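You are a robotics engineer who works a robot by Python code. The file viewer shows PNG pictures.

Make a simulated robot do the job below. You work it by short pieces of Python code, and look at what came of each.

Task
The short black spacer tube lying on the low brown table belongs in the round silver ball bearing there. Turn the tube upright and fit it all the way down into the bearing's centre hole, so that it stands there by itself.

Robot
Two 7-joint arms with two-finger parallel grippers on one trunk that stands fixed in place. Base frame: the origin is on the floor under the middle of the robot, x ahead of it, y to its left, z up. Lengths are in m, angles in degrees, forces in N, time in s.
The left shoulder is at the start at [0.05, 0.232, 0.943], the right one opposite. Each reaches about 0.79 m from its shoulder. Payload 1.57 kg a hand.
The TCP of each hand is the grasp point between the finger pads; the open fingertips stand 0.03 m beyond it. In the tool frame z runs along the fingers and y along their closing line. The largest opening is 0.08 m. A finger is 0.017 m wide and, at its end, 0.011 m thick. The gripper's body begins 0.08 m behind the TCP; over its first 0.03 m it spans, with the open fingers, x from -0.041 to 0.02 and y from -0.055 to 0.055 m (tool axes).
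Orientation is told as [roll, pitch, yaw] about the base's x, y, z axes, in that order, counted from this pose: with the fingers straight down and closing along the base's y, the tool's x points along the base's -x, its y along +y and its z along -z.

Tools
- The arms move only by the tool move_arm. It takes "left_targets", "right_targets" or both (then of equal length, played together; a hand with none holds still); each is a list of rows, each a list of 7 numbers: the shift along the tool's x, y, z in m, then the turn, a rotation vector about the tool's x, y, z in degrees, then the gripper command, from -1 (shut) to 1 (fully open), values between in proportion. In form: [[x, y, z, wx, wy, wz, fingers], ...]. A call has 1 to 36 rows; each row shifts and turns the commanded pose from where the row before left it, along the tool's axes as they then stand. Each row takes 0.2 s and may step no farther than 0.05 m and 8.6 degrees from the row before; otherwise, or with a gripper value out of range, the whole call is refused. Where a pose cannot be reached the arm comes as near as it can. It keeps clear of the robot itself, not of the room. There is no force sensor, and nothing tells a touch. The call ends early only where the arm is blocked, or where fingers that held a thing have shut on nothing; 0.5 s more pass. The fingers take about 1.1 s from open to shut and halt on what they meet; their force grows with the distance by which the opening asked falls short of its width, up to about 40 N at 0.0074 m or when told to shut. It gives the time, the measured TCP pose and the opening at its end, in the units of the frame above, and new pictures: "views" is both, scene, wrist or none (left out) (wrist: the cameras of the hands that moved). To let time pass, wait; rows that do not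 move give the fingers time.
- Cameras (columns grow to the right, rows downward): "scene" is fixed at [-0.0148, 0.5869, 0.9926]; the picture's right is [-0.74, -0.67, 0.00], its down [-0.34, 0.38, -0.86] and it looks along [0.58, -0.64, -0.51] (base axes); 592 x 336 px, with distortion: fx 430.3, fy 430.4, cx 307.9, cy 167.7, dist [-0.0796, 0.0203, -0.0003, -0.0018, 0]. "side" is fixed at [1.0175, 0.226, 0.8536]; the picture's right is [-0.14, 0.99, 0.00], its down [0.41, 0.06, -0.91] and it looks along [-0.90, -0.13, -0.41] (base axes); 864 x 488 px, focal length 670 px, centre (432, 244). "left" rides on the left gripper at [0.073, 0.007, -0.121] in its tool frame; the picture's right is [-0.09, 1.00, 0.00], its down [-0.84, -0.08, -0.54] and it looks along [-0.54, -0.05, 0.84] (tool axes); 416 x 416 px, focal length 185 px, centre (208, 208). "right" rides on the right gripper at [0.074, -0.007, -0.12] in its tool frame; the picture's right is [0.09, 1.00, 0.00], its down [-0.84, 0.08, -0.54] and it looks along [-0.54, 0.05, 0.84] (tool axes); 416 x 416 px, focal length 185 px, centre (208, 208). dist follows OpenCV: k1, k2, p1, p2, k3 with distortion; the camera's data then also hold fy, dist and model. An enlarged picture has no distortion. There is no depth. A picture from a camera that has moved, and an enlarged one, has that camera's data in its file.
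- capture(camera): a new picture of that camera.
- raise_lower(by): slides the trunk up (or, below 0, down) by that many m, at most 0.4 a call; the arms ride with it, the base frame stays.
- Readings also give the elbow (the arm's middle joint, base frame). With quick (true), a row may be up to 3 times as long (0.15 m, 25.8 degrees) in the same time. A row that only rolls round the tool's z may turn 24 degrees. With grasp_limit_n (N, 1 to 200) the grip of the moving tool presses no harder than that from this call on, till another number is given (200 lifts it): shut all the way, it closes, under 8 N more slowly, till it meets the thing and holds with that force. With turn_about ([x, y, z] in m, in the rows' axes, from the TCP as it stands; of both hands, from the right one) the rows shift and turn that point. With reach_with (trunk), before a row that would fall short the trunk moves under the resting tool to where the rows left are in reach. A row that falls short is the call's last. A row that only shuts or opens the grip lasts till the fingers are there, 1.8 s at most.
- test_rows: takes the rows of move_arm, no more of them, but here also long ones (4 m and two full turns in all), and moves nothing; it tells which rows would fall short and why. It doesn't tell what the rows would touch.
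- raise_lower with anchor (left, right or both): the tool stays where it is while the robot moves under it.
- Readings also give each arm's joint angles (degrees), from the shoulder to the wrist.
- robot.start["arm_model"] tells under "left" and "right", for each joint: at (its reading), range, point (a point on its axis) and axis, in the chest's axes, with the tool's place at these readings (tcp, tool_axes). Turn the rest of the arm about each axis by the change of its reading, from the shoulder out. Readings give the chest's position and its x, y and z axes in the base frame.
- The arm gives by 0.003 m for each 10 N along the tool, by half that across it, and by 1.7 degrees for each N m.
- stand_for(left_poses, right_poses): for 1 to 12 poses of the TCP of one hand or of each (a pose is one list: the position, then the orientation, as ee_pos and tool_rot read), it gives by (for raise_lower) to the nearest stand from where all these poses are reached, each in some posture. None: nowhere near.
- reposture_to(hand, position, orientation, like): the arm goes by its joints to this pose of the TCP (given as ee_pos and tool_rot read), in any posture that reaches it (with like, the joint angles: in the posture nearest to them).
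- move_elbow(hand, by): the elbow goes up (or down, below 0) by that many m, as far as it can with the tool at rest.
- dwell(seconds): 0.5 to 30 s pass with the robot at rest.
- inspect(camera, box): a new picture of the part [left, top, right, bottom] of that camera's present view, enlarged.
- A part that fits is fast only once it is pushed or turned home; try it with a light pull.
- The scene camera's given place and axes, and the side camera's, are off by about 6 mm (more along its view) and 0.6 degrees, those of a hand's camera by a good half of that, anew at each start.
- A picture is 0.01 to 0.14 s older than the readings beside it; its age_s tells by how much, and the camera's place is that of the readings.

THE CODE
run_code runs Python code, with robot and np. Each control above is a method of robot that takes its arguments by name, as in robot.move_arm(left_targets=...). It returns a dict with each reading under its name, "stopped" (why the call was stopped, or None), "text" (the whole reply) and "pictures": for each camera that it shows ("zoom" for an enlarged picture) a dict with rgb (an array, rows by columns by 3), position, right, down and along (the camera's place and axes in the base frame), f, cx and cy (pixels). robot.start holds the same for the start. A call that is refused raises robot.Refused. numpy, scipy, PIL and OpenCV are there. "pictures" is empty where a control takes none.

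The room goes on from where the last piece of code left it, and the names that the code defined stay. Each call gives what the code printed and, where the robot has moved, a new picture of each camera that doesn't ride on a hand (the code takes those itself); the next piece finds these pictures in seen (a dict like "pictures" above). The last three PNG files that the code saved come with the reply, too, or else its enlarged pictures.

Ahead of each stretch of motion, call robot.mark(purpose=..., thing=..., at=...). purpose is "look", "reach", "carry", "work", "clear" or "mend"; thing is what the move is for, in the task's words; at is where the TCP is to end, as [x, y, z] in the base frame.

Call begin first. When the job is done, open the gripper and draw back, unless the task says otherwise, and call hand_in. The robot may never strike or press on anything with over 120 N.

Request:
begin()

```text
The code runs in /workdir/runs/start0.
time: 0.0
left_ee_pos: [0.4801, 0.3179, 0.7501]
left_tool_rot: [-0.1, -0.1, 0.1]
left_width: 0.0799
left_joint angles: [96.8, 55.1, -96.4, 89.5, -86.0, 89.2, -145.7]
left_elbow: [0.2359, 0.4633, 0.964]
right_ee_pos: [0.4892, -0.0335, 0.7489]
right_tool_rot: [0.1, 0.0, -0.1]
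right_width: 0.0803
right_joint angles: [94.8, 12.7, -93.9, 75.7, -84.7, 88.4, -117.1]
right_elbow: [0.3407, -0.2777, 0.9661]
trunk travel left (down, up): [-0.111, 0.331]
chest position: [0.0, 0.0011, 0.9429]
chest axes: [[1.0, 0.0, 0.0], [0.0, 1.0, 0.0], [0.0, 0.0, 1.0]]
at 0 s; pictures: scene, side
```

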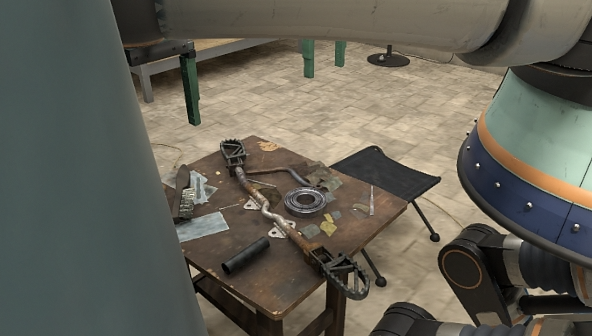

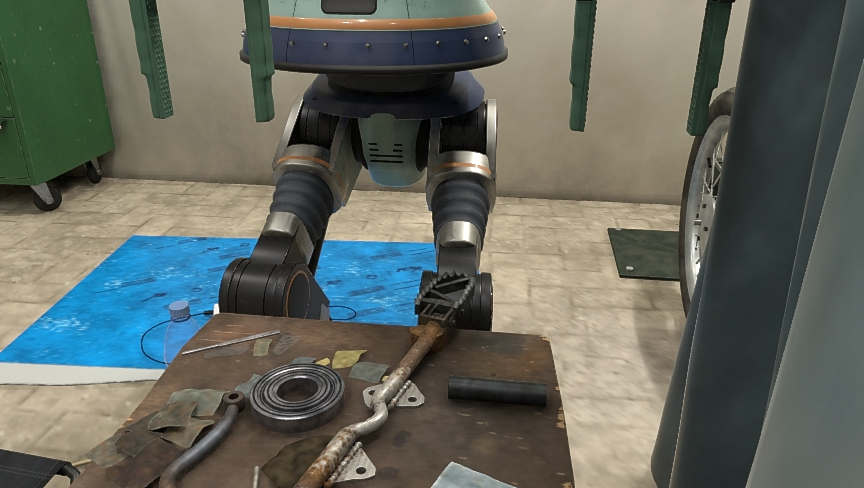

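```python
import cv2
from PIL import Image
print(robot.start.keys())
print(robot.start['arm_model'])
for k,p in robot.start['pictures'].items():
    print(k,{a:(b if a!='rgb' else b.shape) for a,b in p.items()})
z1=robot.inspect(camera='side',box=[230,340,374,450])
z2=robot.inspect(camera='side',box=[430,340,574,450])
z3=robot.inspect(camera='scene',box=[205,170,345,290])
for z in (z1,z2,z3):
    p=z['pictures']['zoom']
    print({a:(b if a!='rgb' else b.shape) for a,b in p.items()})
```

```text
dict_keys(['stopped', 'text', 'time', 'left_ee_pos', 'left_tool_rot', 'left_width', 'left_joint angles', 'left_elbow', 'right_ee_pos', 'right_tool_rot', 'right_width', 'right_joint angles', 'right_elbow', 'trunk travel left (down, up)', 'chest position', 'chest axes', 'pictures', 'arm_model'])
{'left': {'at': [96.79, 55.08, -96.44, 89.53, -86.01, 89.15, -145.69], 'range': [[-66.0, 170.0], [-23.0, 147.0], [-147.0, 147.0], [2.0, 144.0], [-164.0, 164.0], [-115.0, 115.0], [-172.0, 172.0]], 'point': [[0.05, 0.1677, 0.0], [0.05, 0.2321, 0.0], [0.1002, 0.3045, 0.006], [0.2339, 0.4622, 0.0196], [0.3205, 0.4274, 0.0197], [0.4808, 0.3185, 0.0168], [0.4807, 0.3184, -0.0382]], 'axis': [[0.0, -1.0, 0.0], [-0.1182, 0.0, 0.993], [-0.5684, -0.82, -0.0677], [0.0261, 0.0642, -0.9976], [-0.827, 0.5621, 0.0145], [0.5621, 0.8271, -0.0018], [0.0008, 0.0016, 1.0]], 'slides': [False, False, False, False, False, False, False], 'tcp': [0.4806, 0.3182, -0.1932], 'tool_axes': [[-1.0, -0.0019, 0.0008], [-0.002, 1.0, -0.0016], [-0.0008, -0.0016, -1.0]]}, 'right': {'at': [94.82, 12.67, -93.91, 75.74, -84.74, 88.38, -117.1], 'range': [[-66.0, 170.0], [-23.0, 147.0], [-147.0, 147.0], [2.0, 144.0], [-164.0, 164.0], [-115.0, 115.0], [-172.0, 172.0]], 'point': [[0.05, -0.1677, 0.0], [0.05, -0.2321, 0.0], [0.1359,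 -0.2515, 0.0072], [0.3408, -0.2772, 0.0232], [0.4002, -0.2051, 0.0225], [0.4886, -0.0328, 0.0171], [0.4886, -0.0327, -0.0379]], 'axis': [[0.0, -1.0, 0.0], [0.084, 0.0, -0.9965], [0.9722, -0.2193, 0.082], [-0.069, 0.0665, 0.9954], [0.4563, 0.8894, -0.0278], [-0.8898, 0.4564, 0.0], [0.0002, 0.0004, -1.0]], 'slides': [False, False, False, False, False, False, False], 'tcp': [0.4886, -0.0327, -0.1929], 'tool_axes': [[-1.0, 0.0009, -0.0002], [0.0009, 1.0, 0.0004], [0.0002, 0.0004, -1.0]]}}
scene {'position': array([-0.0148,  0.5869,  0.9926]), 'right': array([-0.7426, -0.6698,  0.    ]), 'down': array([-0.3382,  0.375 , -0.8631]), 'along': array([ 0.5781, -0.6409, -0.505 ]), 'f': 430.3, 'cx': 307.9, 'cy': 167.7, 'fy': 430.4, 'dist': array([-0.0796,  0.0203, -0.0003, -0.0018,  0.    ]), 'model': 'radial', 'age_s': 0.08, 'rgb': (336, 592, 3)}
right {'position': array([ 0.4151, -0.0401,  0.8698]), 'right': array([-8.970e-02,  9.959e-01, -3.000e-04]), 'down': array([0.8367, 0.0755, 0.5425]), 'along': array([ 0.5403,  0.0483, -0.84  ]), 'f': 185.4, 'cx': 208.0, 'cy': 208.0, 'age_s': 0.021, 'rgb': (416, 416, 3)}
left {'position': array([0.4057, 0.3248, 0.8711]), 'right': array([ 0.0892,  0.996 , -0.001 ]), 'down': array([ 0.8379, -0.0744,  0.5408]), 'along': array([ 0.5386, -0.0491, -0.8412]), 'f': 185.4, 'cx': 208.0, 'cy': 208.0, 'age_s': 0.036, 'rgb': (416, 416, 3)}
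side {'position': array([1.0175, 0.226 , 0.8536]), 'right': array([-0.1431,  0.9897,  0.    ]), 'down': array([ 0.4056,  0.0586, -0.9122]), 'along': array([-0.9028, -0.1305, -0.4098]), 'f': 670.4, 'cx': 432.0, 'cy': 244.0, 'age_s': 0.096, 'rgb': (488, 864, 3)}
{'position': array([1.0175, 0.226 , 0.8536]), 'right': array([-0.1431,  0.9897,  0.    ]), 'down': array([ 0.4056,  0.0586, -0.9122]), 'along': array([-0.9028, -0.1305, -0.4098]), 'f': 2974.1, 'cx': 1008.7, 'cy': -425.9, 'age_s': 0.055, 'rgb': (488, 864, 3)}
{'position': array([1.0175, 0.226 , 0.8536]), 'right': array([-0.1431,  0.9897,  0.    ]), 'down': array([ 0.4056,  0.0586, -0.9122]), 'along': array([-0.9028, -0.1305, -0.4098]), 'f': 2974.1, 'cx': 121.5, 'cy': -425.9, 'age_s': 0.046, 'rgb': (488, 864, 3)}
{'position': array([-0.0148,  0.5869,  0.9926]), 'right': array([-0.7426, -0.6698,  0.    ]), 'down': array([-0.3382,  0.375 , -0.8631]), 'along': array([ 0.5781, -0.6409, -0.505 ]), 'f': 1187.8, 'cx': 387.6, 'cy': -6.5, 'age_s': 0.068, 'rgb': (335, 592, 3)}
at 5 s; pictures: 002_zoom.png, 003_zoom.png, 004_zoom.png
```

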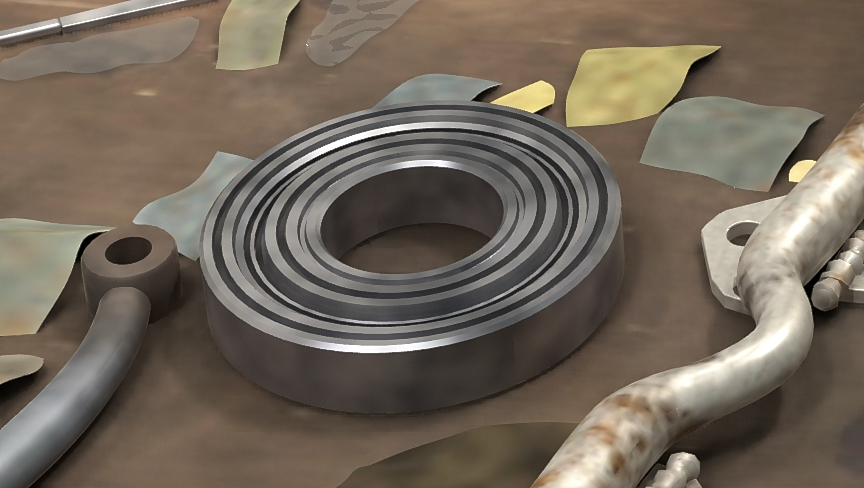

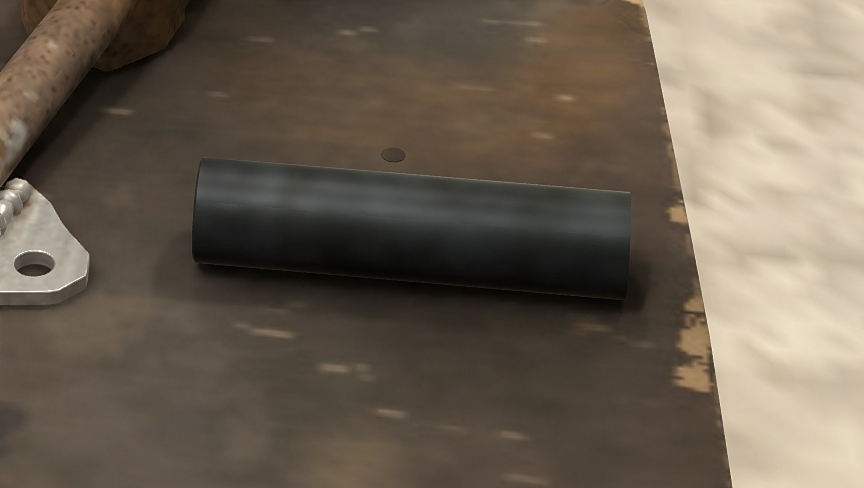

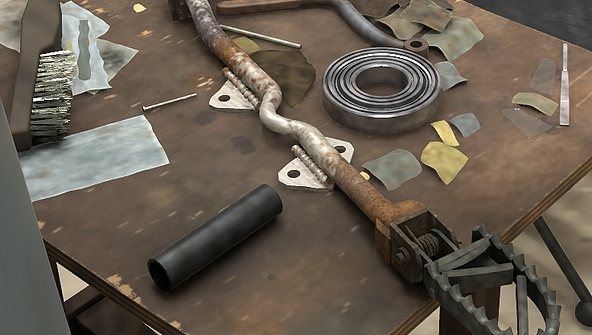

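```python
def save(p,name,scale=1):
    im=Image.fromarray(np.asarray(p['rgb']).astype(np.uint8))
    if scale!=1: im=im.resize((int(im.width*scale),int(im.height*scale)),Image.BICUBIC)
    im.save(name)
ZB_side=z1['pictures']['zoom'];ZT_side=z2['pictures']['zoom']
L0=robot.capture(camera='left')['pictures']['left']
R0=robot.capture(camera='right')['pictures']['right']
save(L0,'L0.png',2);save(R0,'R0.png',2)
```

```text
at 8 s; pictures: L0.png, R0.png
```

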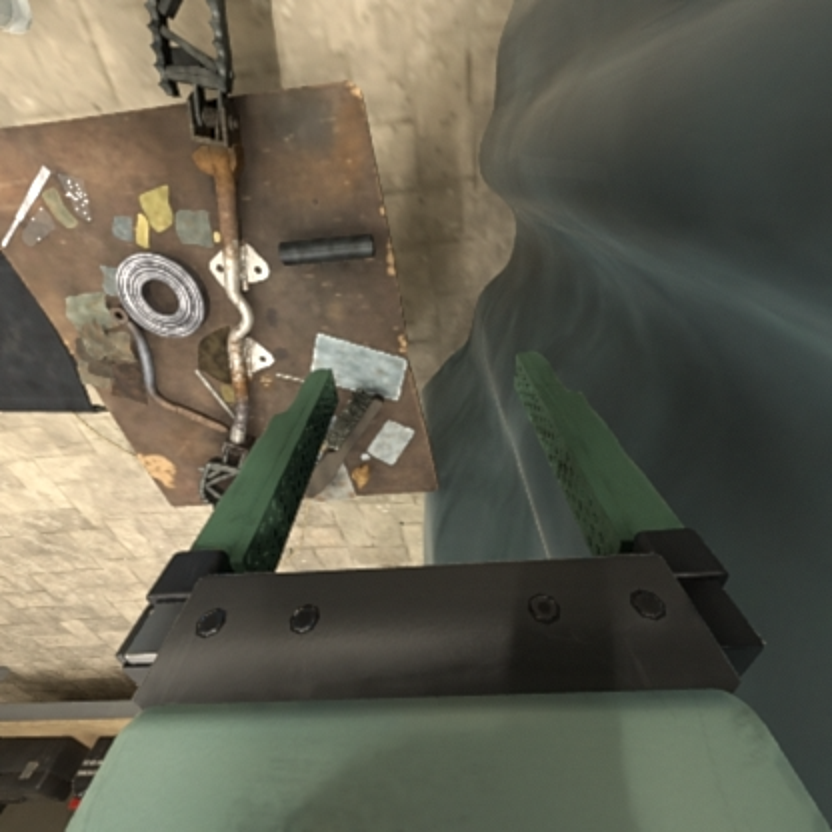

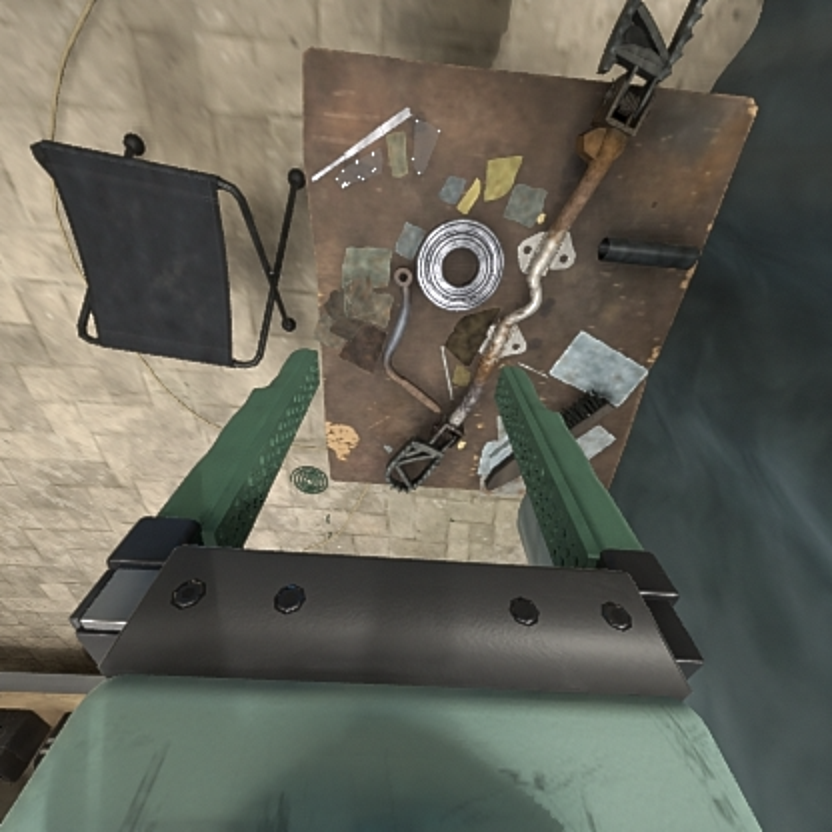

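```python
def insp(cam,box):
    return robot.inspect(camera=cam,box=box)['pictures']['zoom']
ZB_R=insp('right',[195,98,265,168])
ZT_R=insp('right',[290,92,360,162])
ZT_L=insp('left',[128,90,198,160])
ZB_L=insp('left',[45,112,115,182])
for p in (ZB_R,ZT_R,ZT_L,ZB_L): print({a:(b if a!='rgb' else b.shape) for a,b in p.items()})
save(ZB_R,'a.png',2);save(ZT_R,'b.png',2);save(ZT_L,'c.png',2)
```

```text
{'position': array([ 0.4152, -0.0401,  0.8698]), 'right': array([-8.960e-02,  9.959e-01, -3.000e-04]), 'down': array([0.8366, 0.0755, 0.5425]), 'along': array([ 0.5404,  0.0483, -0.84  ]), 'f': 1101.7, 'cx': 77.3, 'cy': 653.7, 'age_s': 0.015, 'rgb': (416, 416, 3)}
{'position': array([ 0.4152, -0.0401,  0.8698]), 'right': array([-8.960e-02,  9.959e-01, -3.000e-04]), 'down': array([0.8366, 0.0755, 0.5425]), 'along': array([ 0.5404,  0.0483, -0.84  ]), 'f': 1101.7, 'cx': -487.3, 'cy': 689.4, 'age_s': 0.015, 'rgb': (416, 416, 3)}
{'position': array([0.4057, 0.3248, 0.8711]), 'right': array([ 0.0892,  0.996 , -0.001 ]), 'down': array([ 0.8379, -0.0745,  0.5407]), 'along': array([ 0.5385, -0.0491, -0.8412]), 'f': 1101.7, 'cx': 475.4, 'cy': 701.3, 'age_s': 0.03, 'rgb': (416, 416, 3)}
{'position': array([0.4057, 0.3248, 0.8711]), 'right': array([ 0.0892,  0.996 , -0.001 ]), 'down': array([ 0.8379, -0.0745,  0.5407]), 'along': array([ 0.5385, -0.0491, -0.8412]), 'f': 1101.7, 'cx': 968.7, 'cy': 570.5, 'age_s': 0.03, 'rgb': (416, 416, 3)}
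at 8 s; pictures: a.png, b.png, c.png
```

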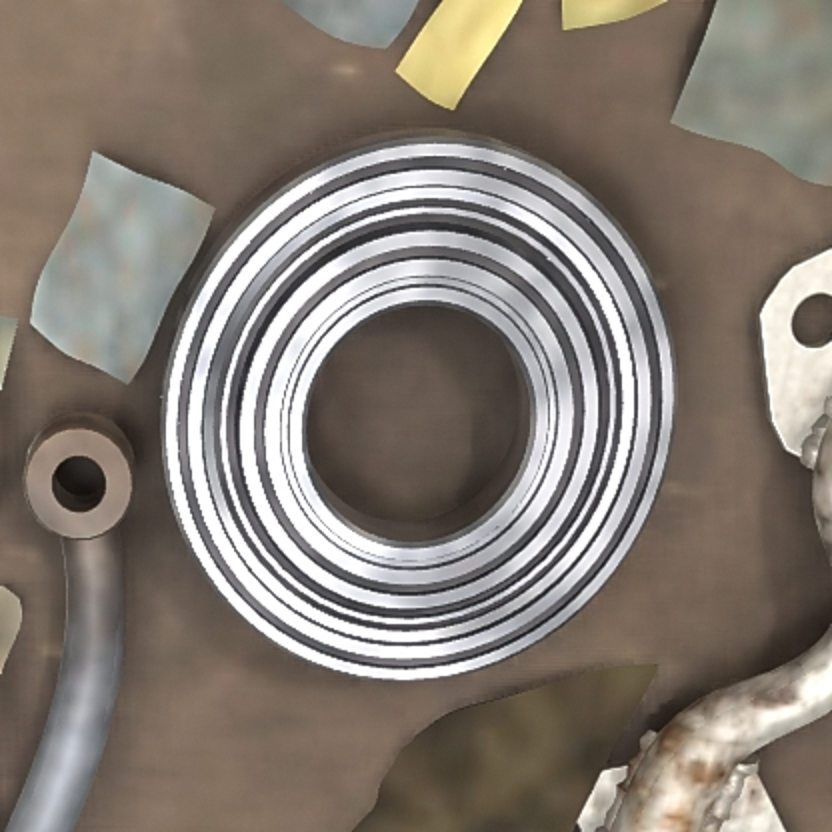

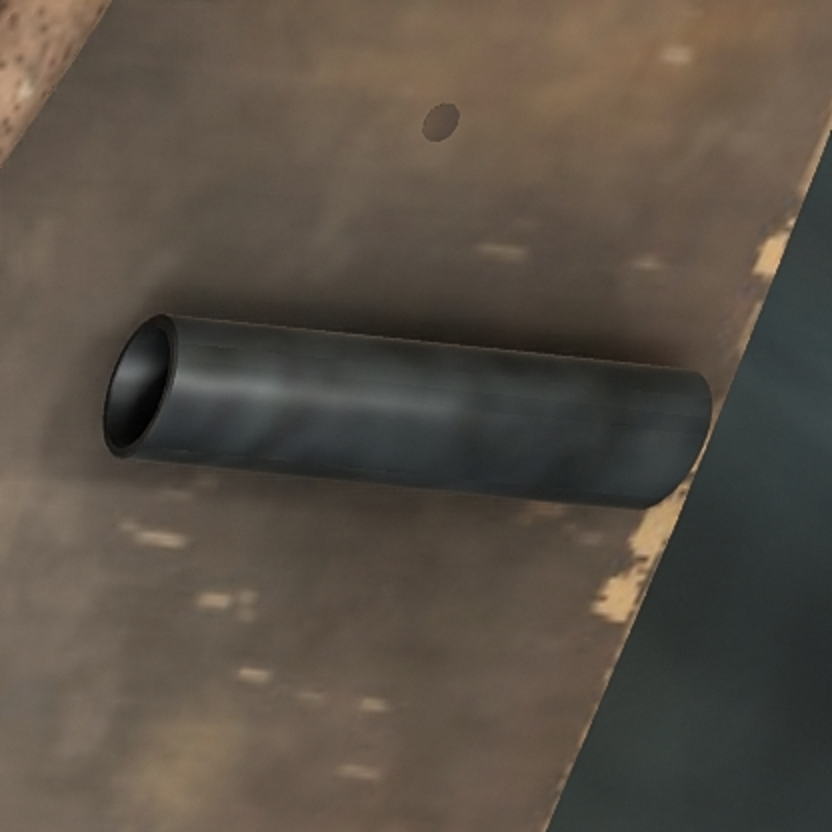

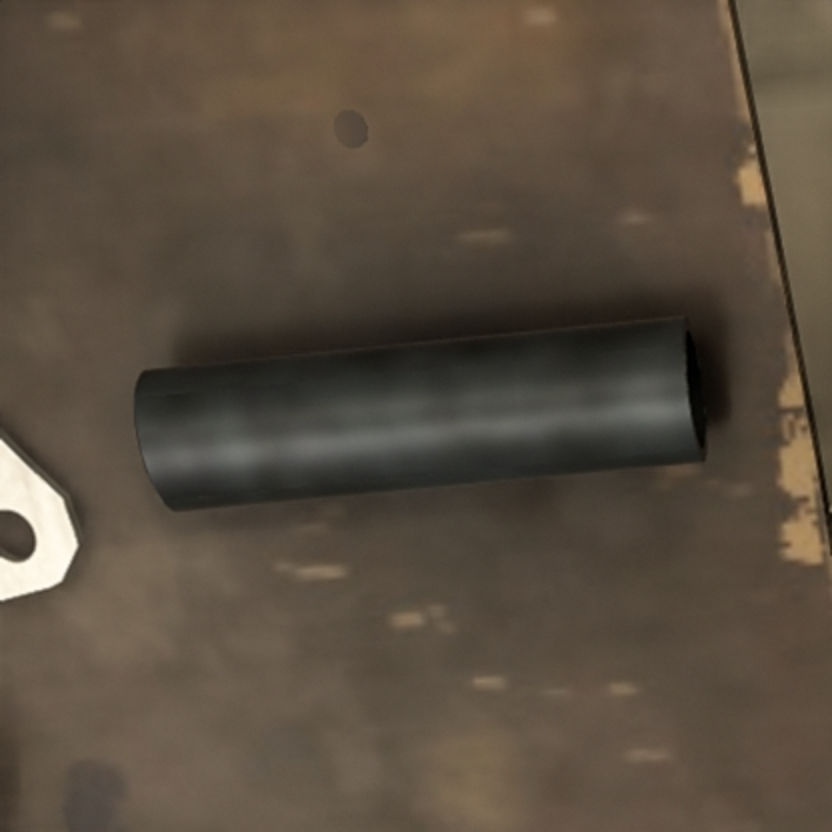

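```python
from scipy.spatial.transform import Rotation as Rot
from scipy.optimize import least_squares
np.set_printoptions(precision=4,suppress=True,linewidth=160)
def ray(p,u,v):
    d=np.array(p['right'])*(u-p['cx'])/p['f']+np.array(p['down'])*(v-p['cy'])/p['f']+np.array(p['along'])
    return np.array(p['position']),d/np.linalg.norm(d)
def proj(p,X):
    d=np.asarray(X)-np.array(p['position'])
    z=d@np.array(p['along'])
    return np.stack([p['cx']+p['f']*(d@np.array(p['right']))/z,p['cy']+p['f']*(d@np.array(p['down']))/z],-1)
def tri(obs):
    A=np.zeros((3,3));b=np.zeros(3);rs=[]
    for p,u,v in obs:
        o,d=ray(p,u,v);M=np.eye(3)-np.outer(d,d);A+=M;b+=M@o;rs.append((o,M))
    X=np.linalg.solve(A,b)
    return X,[round(float(np.linalg.norm(M@(X-o)))*1000,1) for o,M in rs]
def onz(p,u,v,z):
    o,d=ray(p,u,v);return o+d*(z-o[2])/d[2]
ZS=z3['pictures']['zoom']
print('spot',tri([(ZT_side,393,155),(ZT_R,220.5,61),(ZT_L,175.5,64.5),(ZS,271.5,276.5)]))
print('spot hands',tri([(ZT_R,220.5,61),(ZT_L,175.5,64.5)]))
print('bearing',tri([(ZB_side,412,220),(ZB_R,209,212),(ZS,382,80)]))
print('ring',tri([(ZB_side,128,250),(ZB_R,39,241.5),(ZS,416,44)]))
print('tube end -y',tri([(ZT_side,198,210),(ZT_R,70,193),(ZT_L,80,220),(ZS,272,199)]))
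print('tube end +y',tri([(ZT_side,628,245),(ZT_R,337,219),(ZT_L,348,195),(ZS,159,274)]))
ZB_S=insp('scene',[275,178,335,222]);ZT_S=insp('scene',[212,228,280,282])
save(ZB_L,'a.png',2);save(ZB_S,'b.png',2);save(ZT_S,'c.png',2)
```

```text
spot (array([0.4209, 0.21  , 0.4353]), [4.5, 6.5, 10.6, 8.9])
spot hands (array([0.4175, 0.2152, 0.4149]), [0.0, 0.0])
bearing (array([0.4991, 0.0162, 0.4574]), [4.2, 8.5, 7.9])
ring (array([ 0.5152, -0.0432,  0.4553]), [4.6, 8.6, 8.2])
tube end -y (array([0.4653, 0.1674, 0.4474]), [3.8, 6.5, 10.4, 9.7])
tube end +y (array([0.4651, 0.2652, 0.4485]), [5.6, 6.3, 9.8, 9.1])
at 8 s; pictures: a.png, b.png, c.png
```

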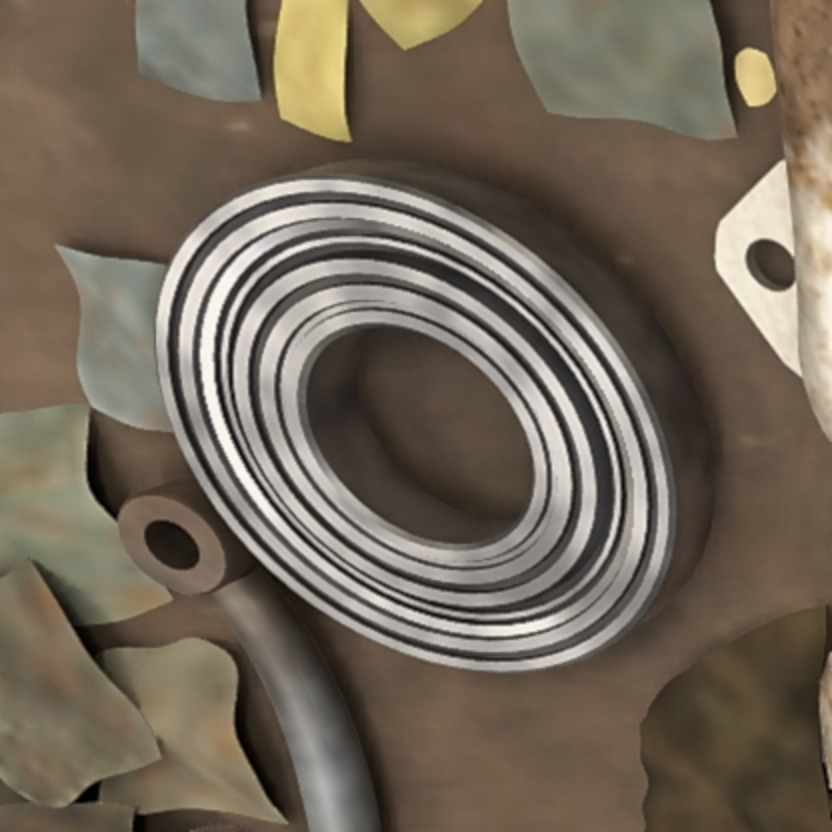

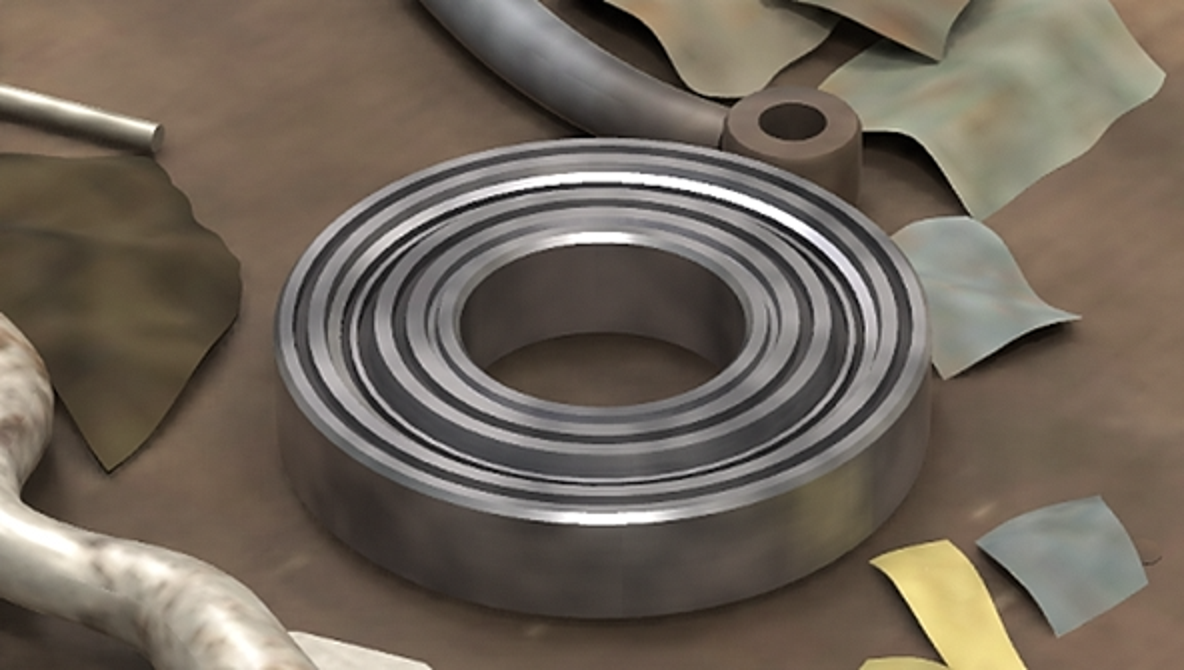

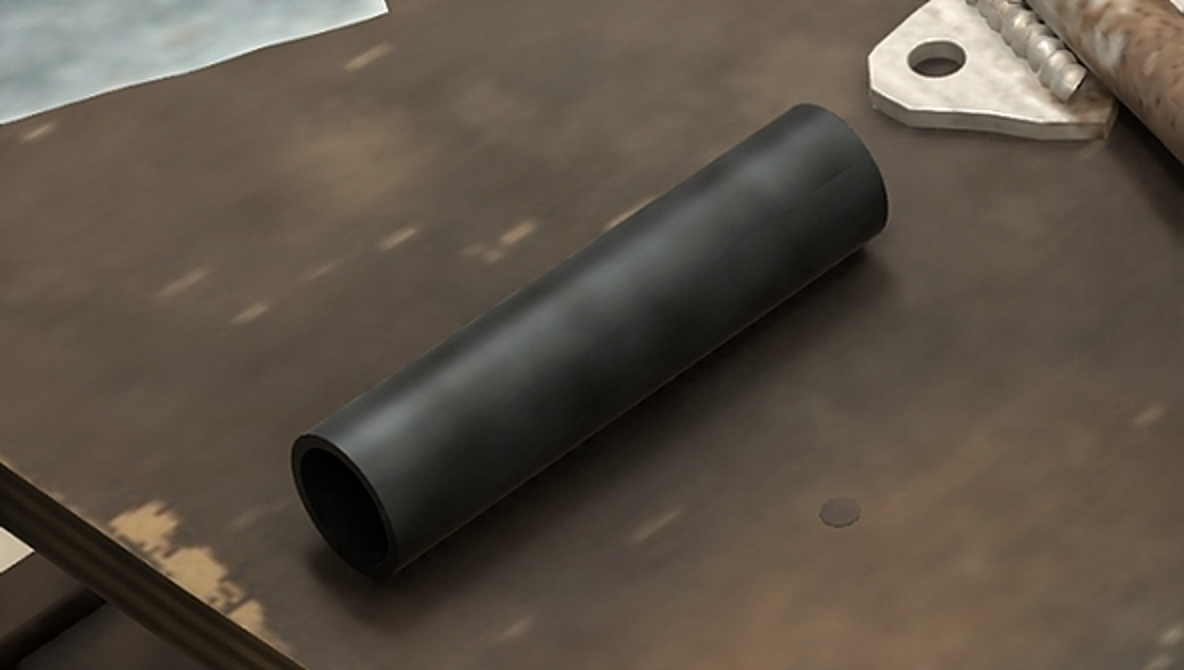

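```python
F1=insp('side',[130,60,300,156]);F2=insp('side',[555,70,725,166]);F3=insp('scene',[170,30,360,138])
save(F1,'a.png',1.5);save(F2,'b.png',1.5);save(F3,'c.png',2)
for h,p in (('right',F1),('left',F2)):
    c=np.array(robot.start[h+'_ee_pos'])
    print(h,[ (proj(p,c+[dx,dy,-0.03])*1.5).round(0) for dy in (-0.04,0.04) for dx in (-0.0085,0.0085)])
    print(h,[ (proj(F3,c+[dx,dy,-0.03])*2).round(0) for dy in (-0.04,0.04) for dx in (-0.0085,0.0085)])
```

```text
right [array([364., 410.]), array([289., 446.]), array([1040.,  434.]), array([982., 471.])]
right [array([1087.,  297.]), array([1045.,  285.]), array([925., 360.]), array([883., 347.])]
left [array([286., 414.]), array([298., 454.]), array([1073.,  441.]), array([1109.,  483.])]
left [array([202., 658.]), array([159., 637.]), array([-106.,  779.]), array([-147.,  754.])]
at 8 s; pictures: a.png, b.png, c.png
```

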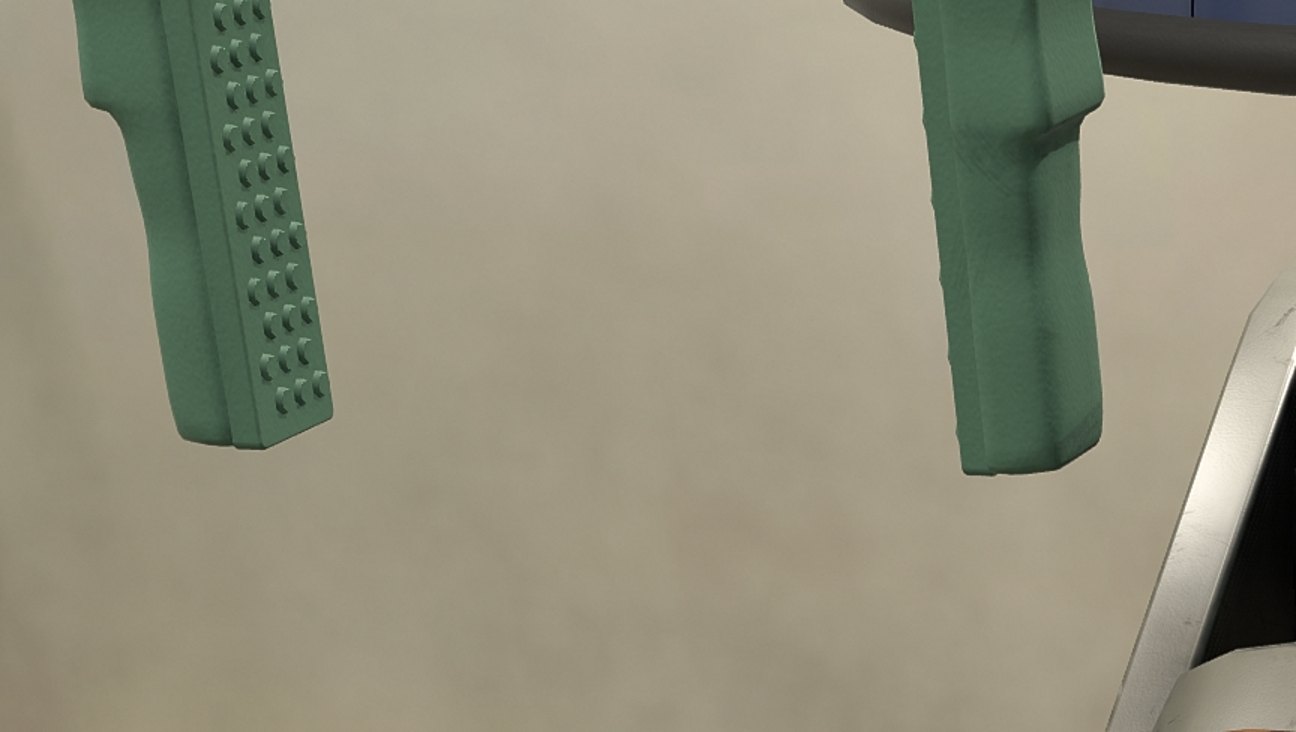

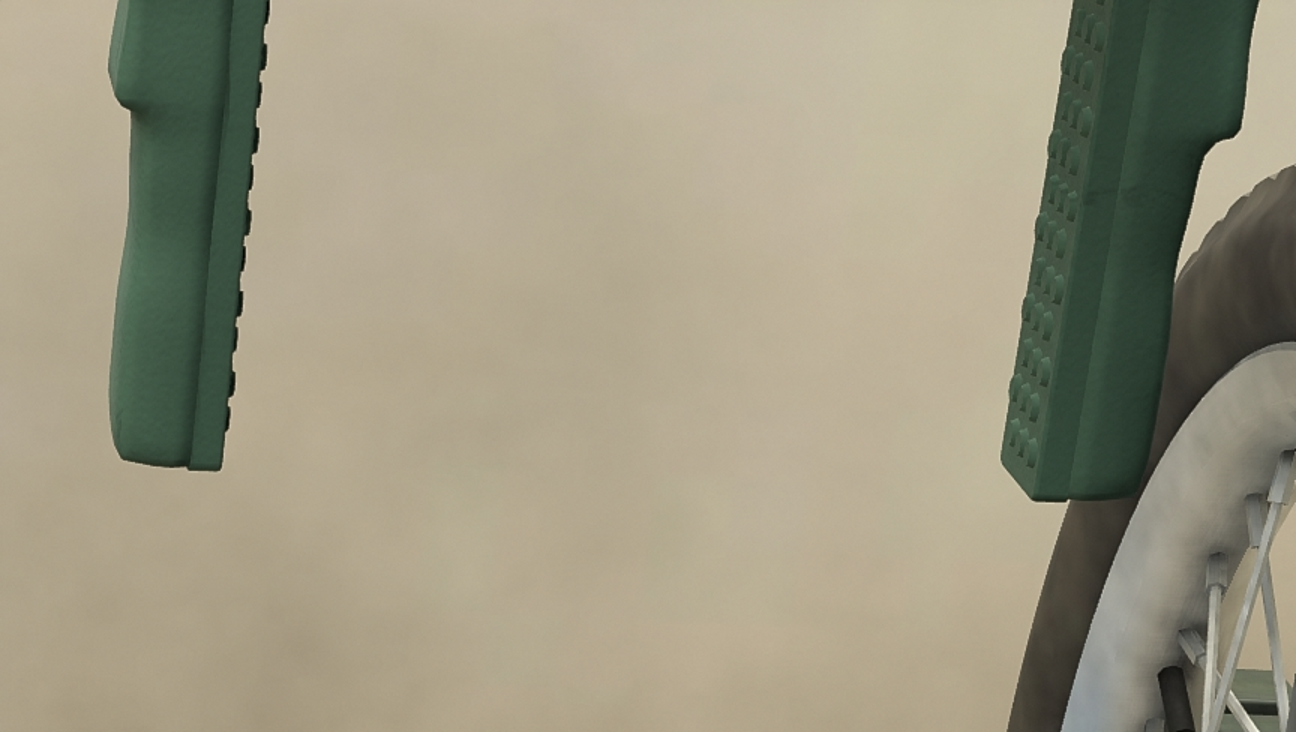

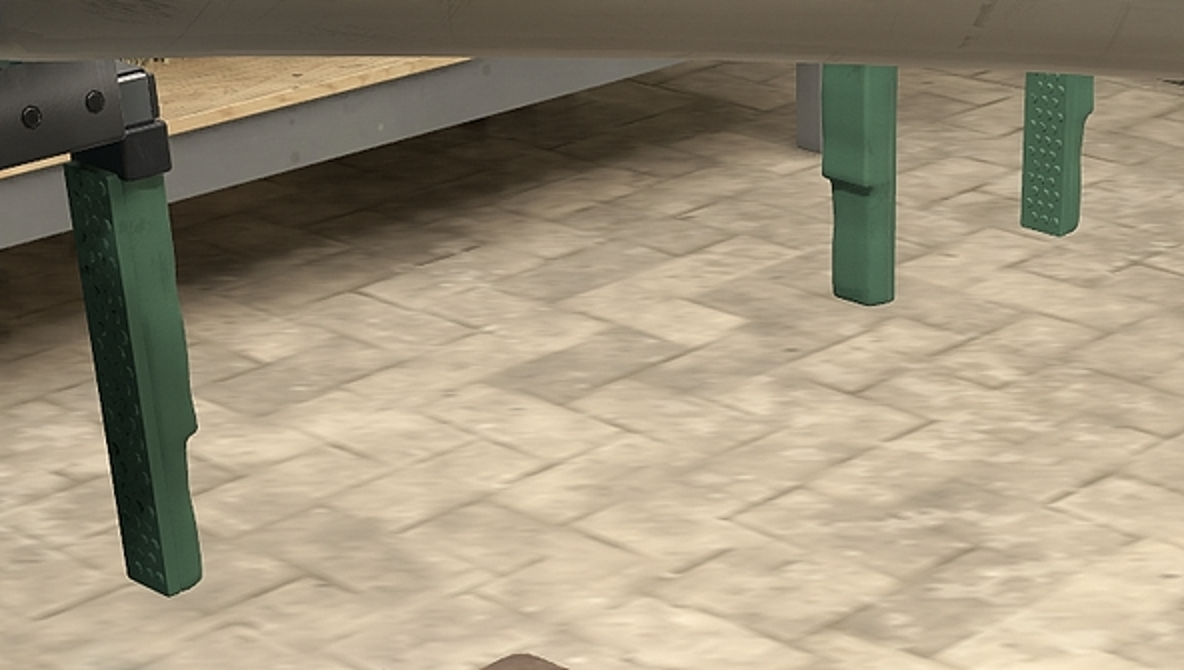

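```python
HL1=insp('left',[130,165,200,235]);HL2=insp('left',[235,160,305,230]);HR1=insp('right',[115,160,185,230]);HR2=insp('right',[225,165,295,235])
def cat(ps,name,scale=2):
    im=Image.fromarray(np.concatenate([p['rgb'] for p in ps],1).astype(np.uint8));im.resize((int(im.width*scale),int(im.height*scale)),Image.BICUBIC).save(name)
cat([HL1,HL2],'a.png');cat([HR1,HR2],'b.png')
for h,ps in (('left',(HL1,HL2)),('right',(HR1,HR2))):
    c=np.array(robot.start[h+'_ee_pos'])
    for i,(p,dy) in enumerate(zip(ps,(-0.0405,0.0405))):
        print(h,[ (proj(p,c+[dx,dy,-0.03])*2+[832*i,0]).round(0) for dx in (-0.0075,0.0075)])
```

```text
left [array([380., 217.]), array([422., 390.])]
left [array([1051.,  187.]), array([1043.,  369.])]
right [array([563., 177.]), array([571., 359.])]
right [array([1178.,  208.]), array([1135.,  382.])]
at 8 s; pictures: a.png, b.png
```

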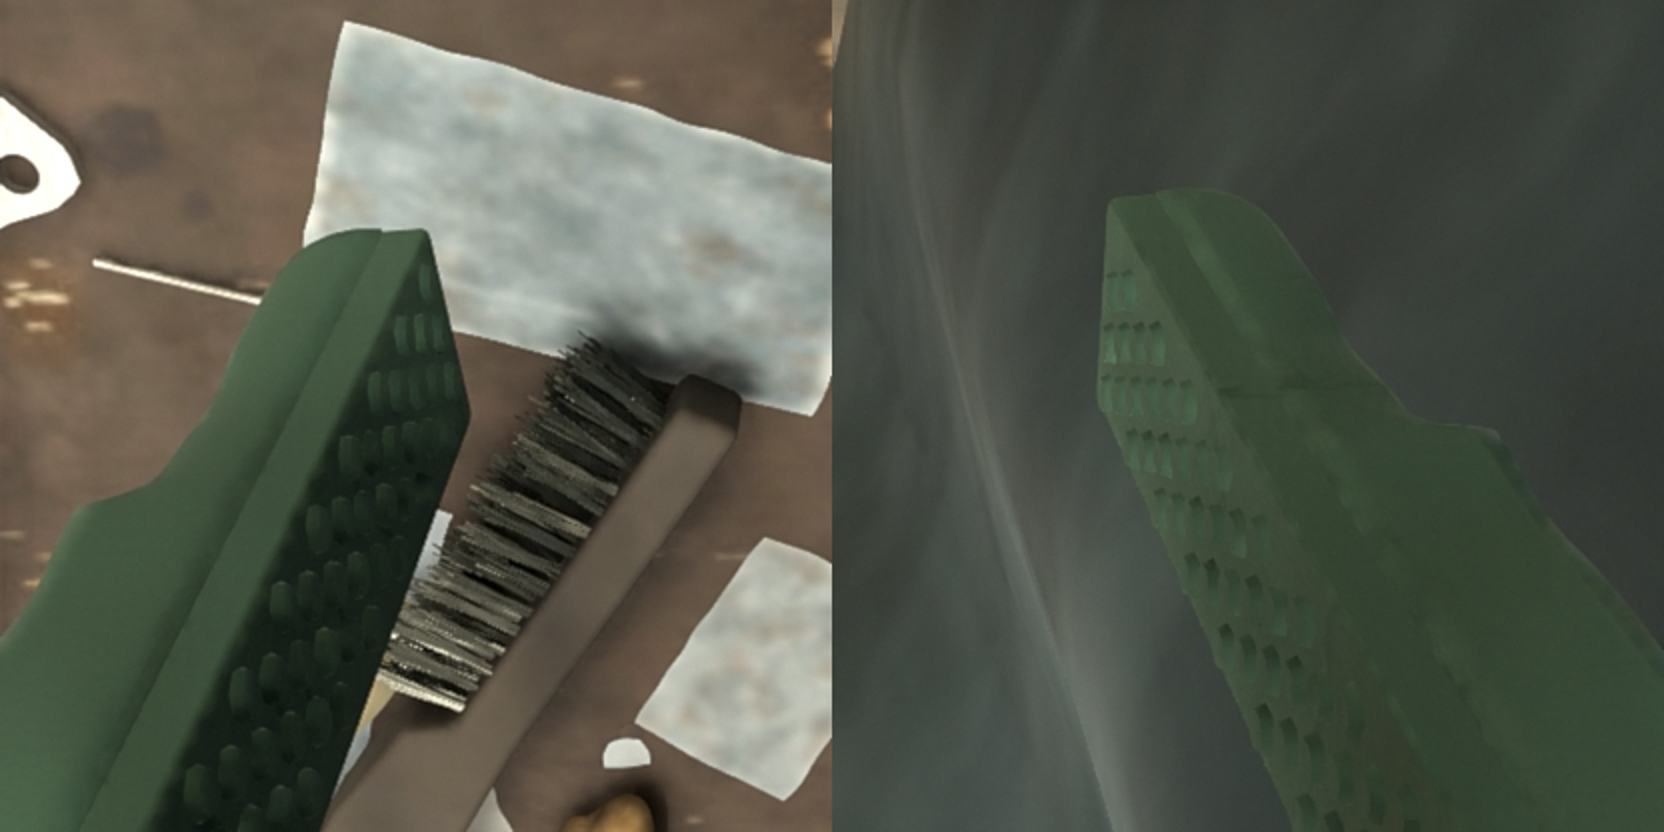

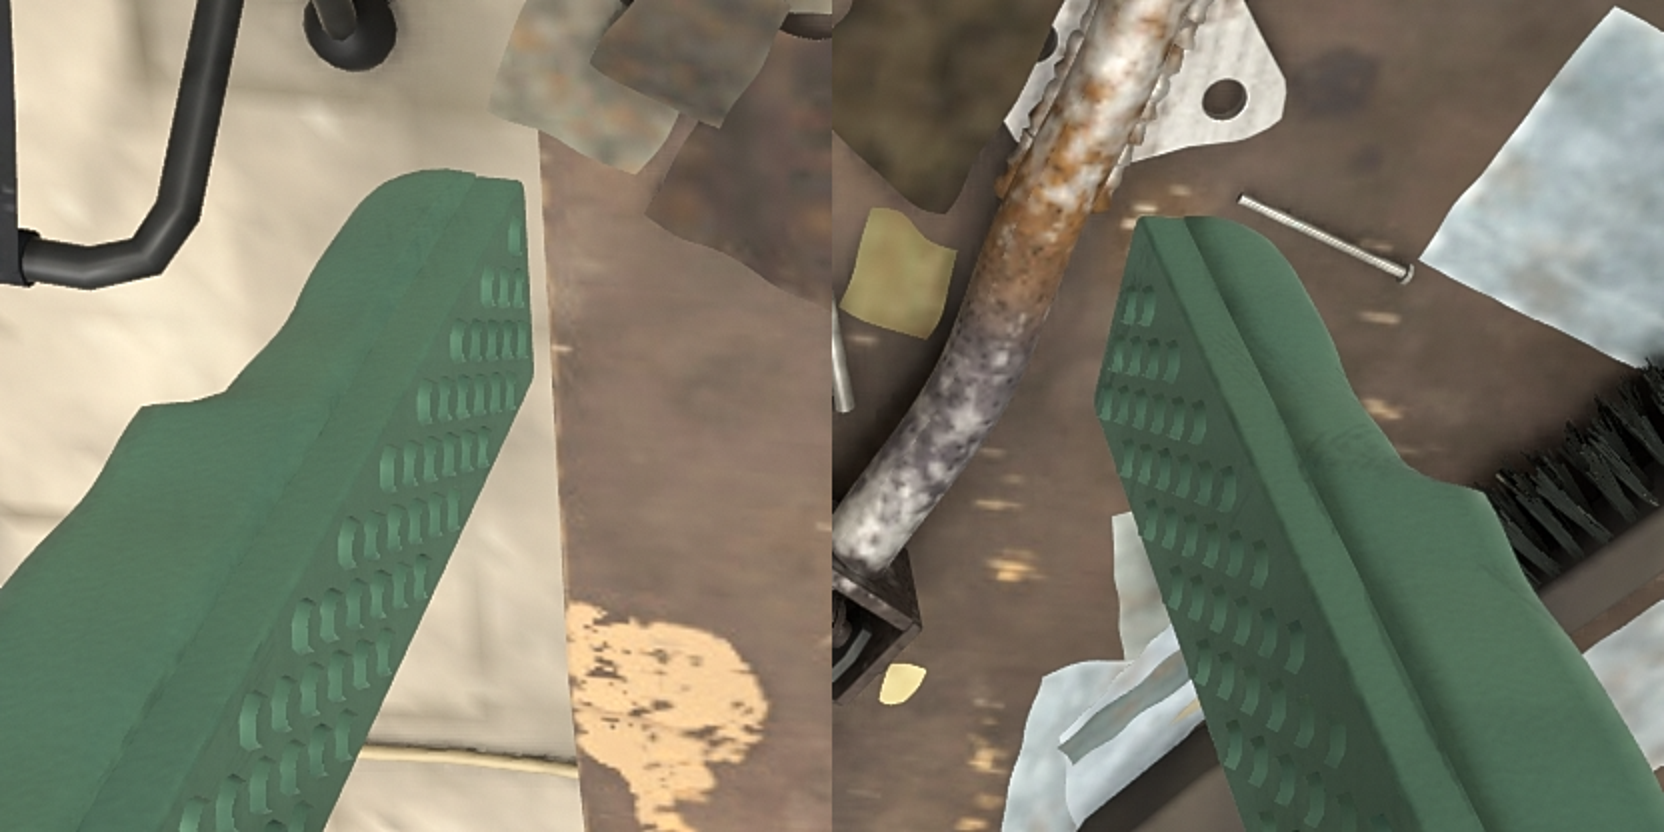

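```python
WR1=insp('right',[145,15,230,100]);WR2=insp('right',[310,25,395,110])
WL1=insp('left',[0,55,85,140]);WL2=insp('left',[120,25,205,110])
WS1=insp('side',[160,295,400,430]);WS2=insp('side',[330,320,627,488])
WC1=insp('scene',[290,160,420,260])
cat([WR1,WL1],'a.png');save(WS1,'b.png',1.5);save(WC1,'c.png',2)
```

```text
at 8 s; pictures: a.png, b.png, c.png
```

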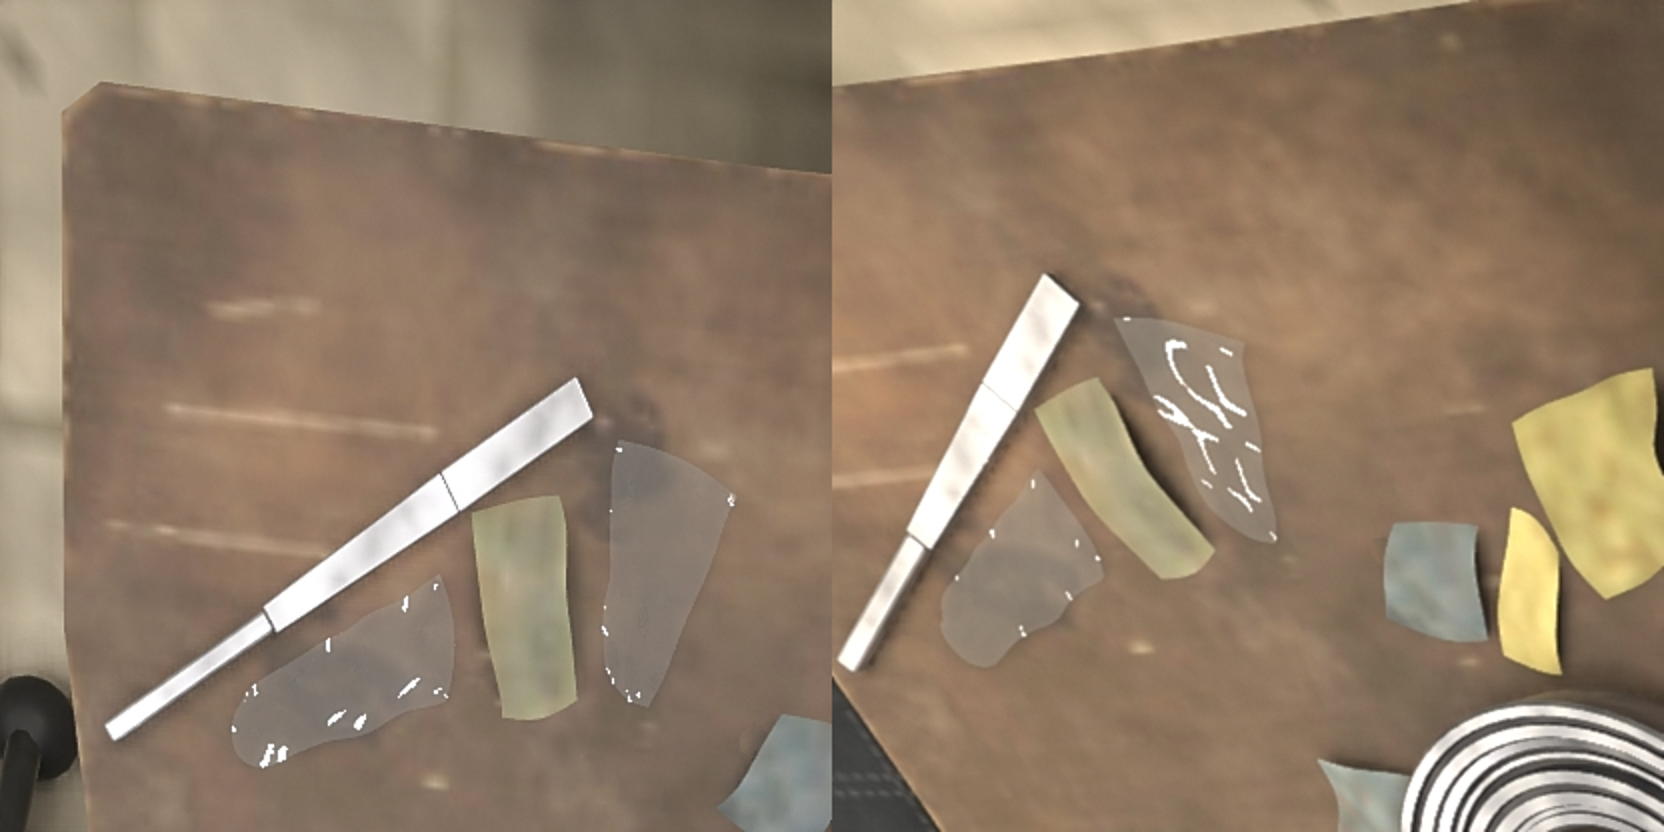

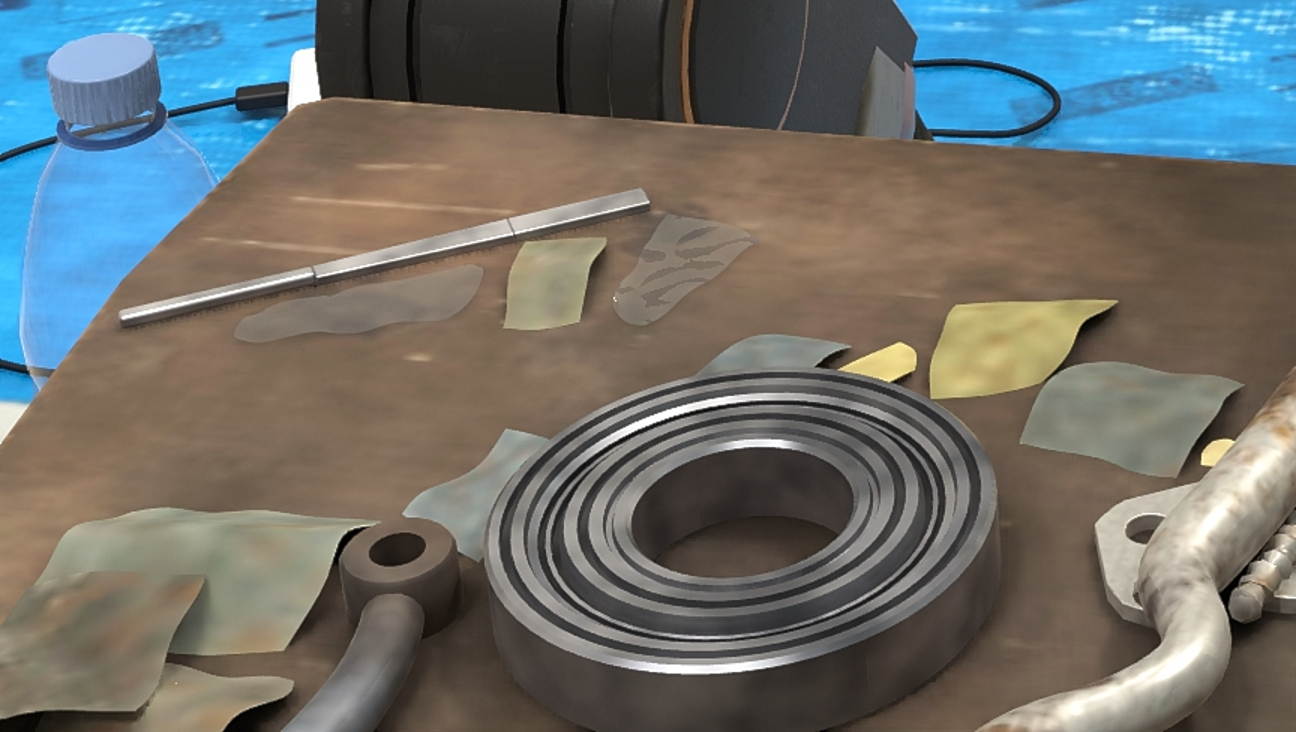

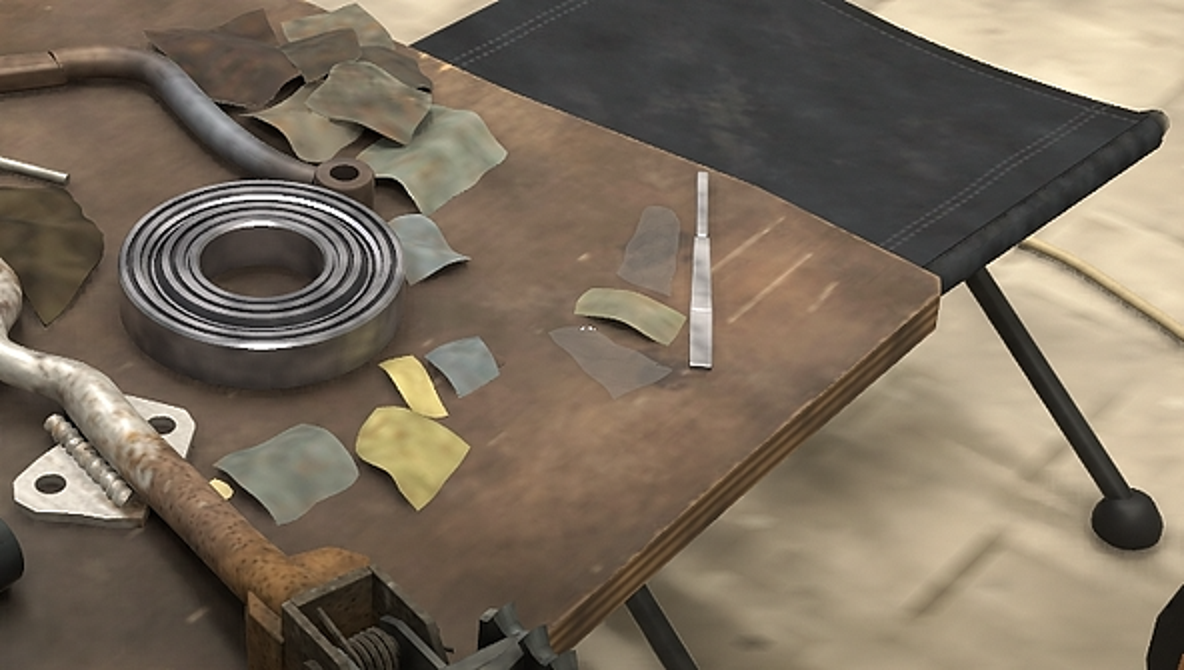

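```python
cat([WR2,WL2],'a.png');save(WS2,'b.png',1.5);save(ZS,'c.png',2.5)
```

```text
at 8 s; pictures: a.png, b.png, c.png
```

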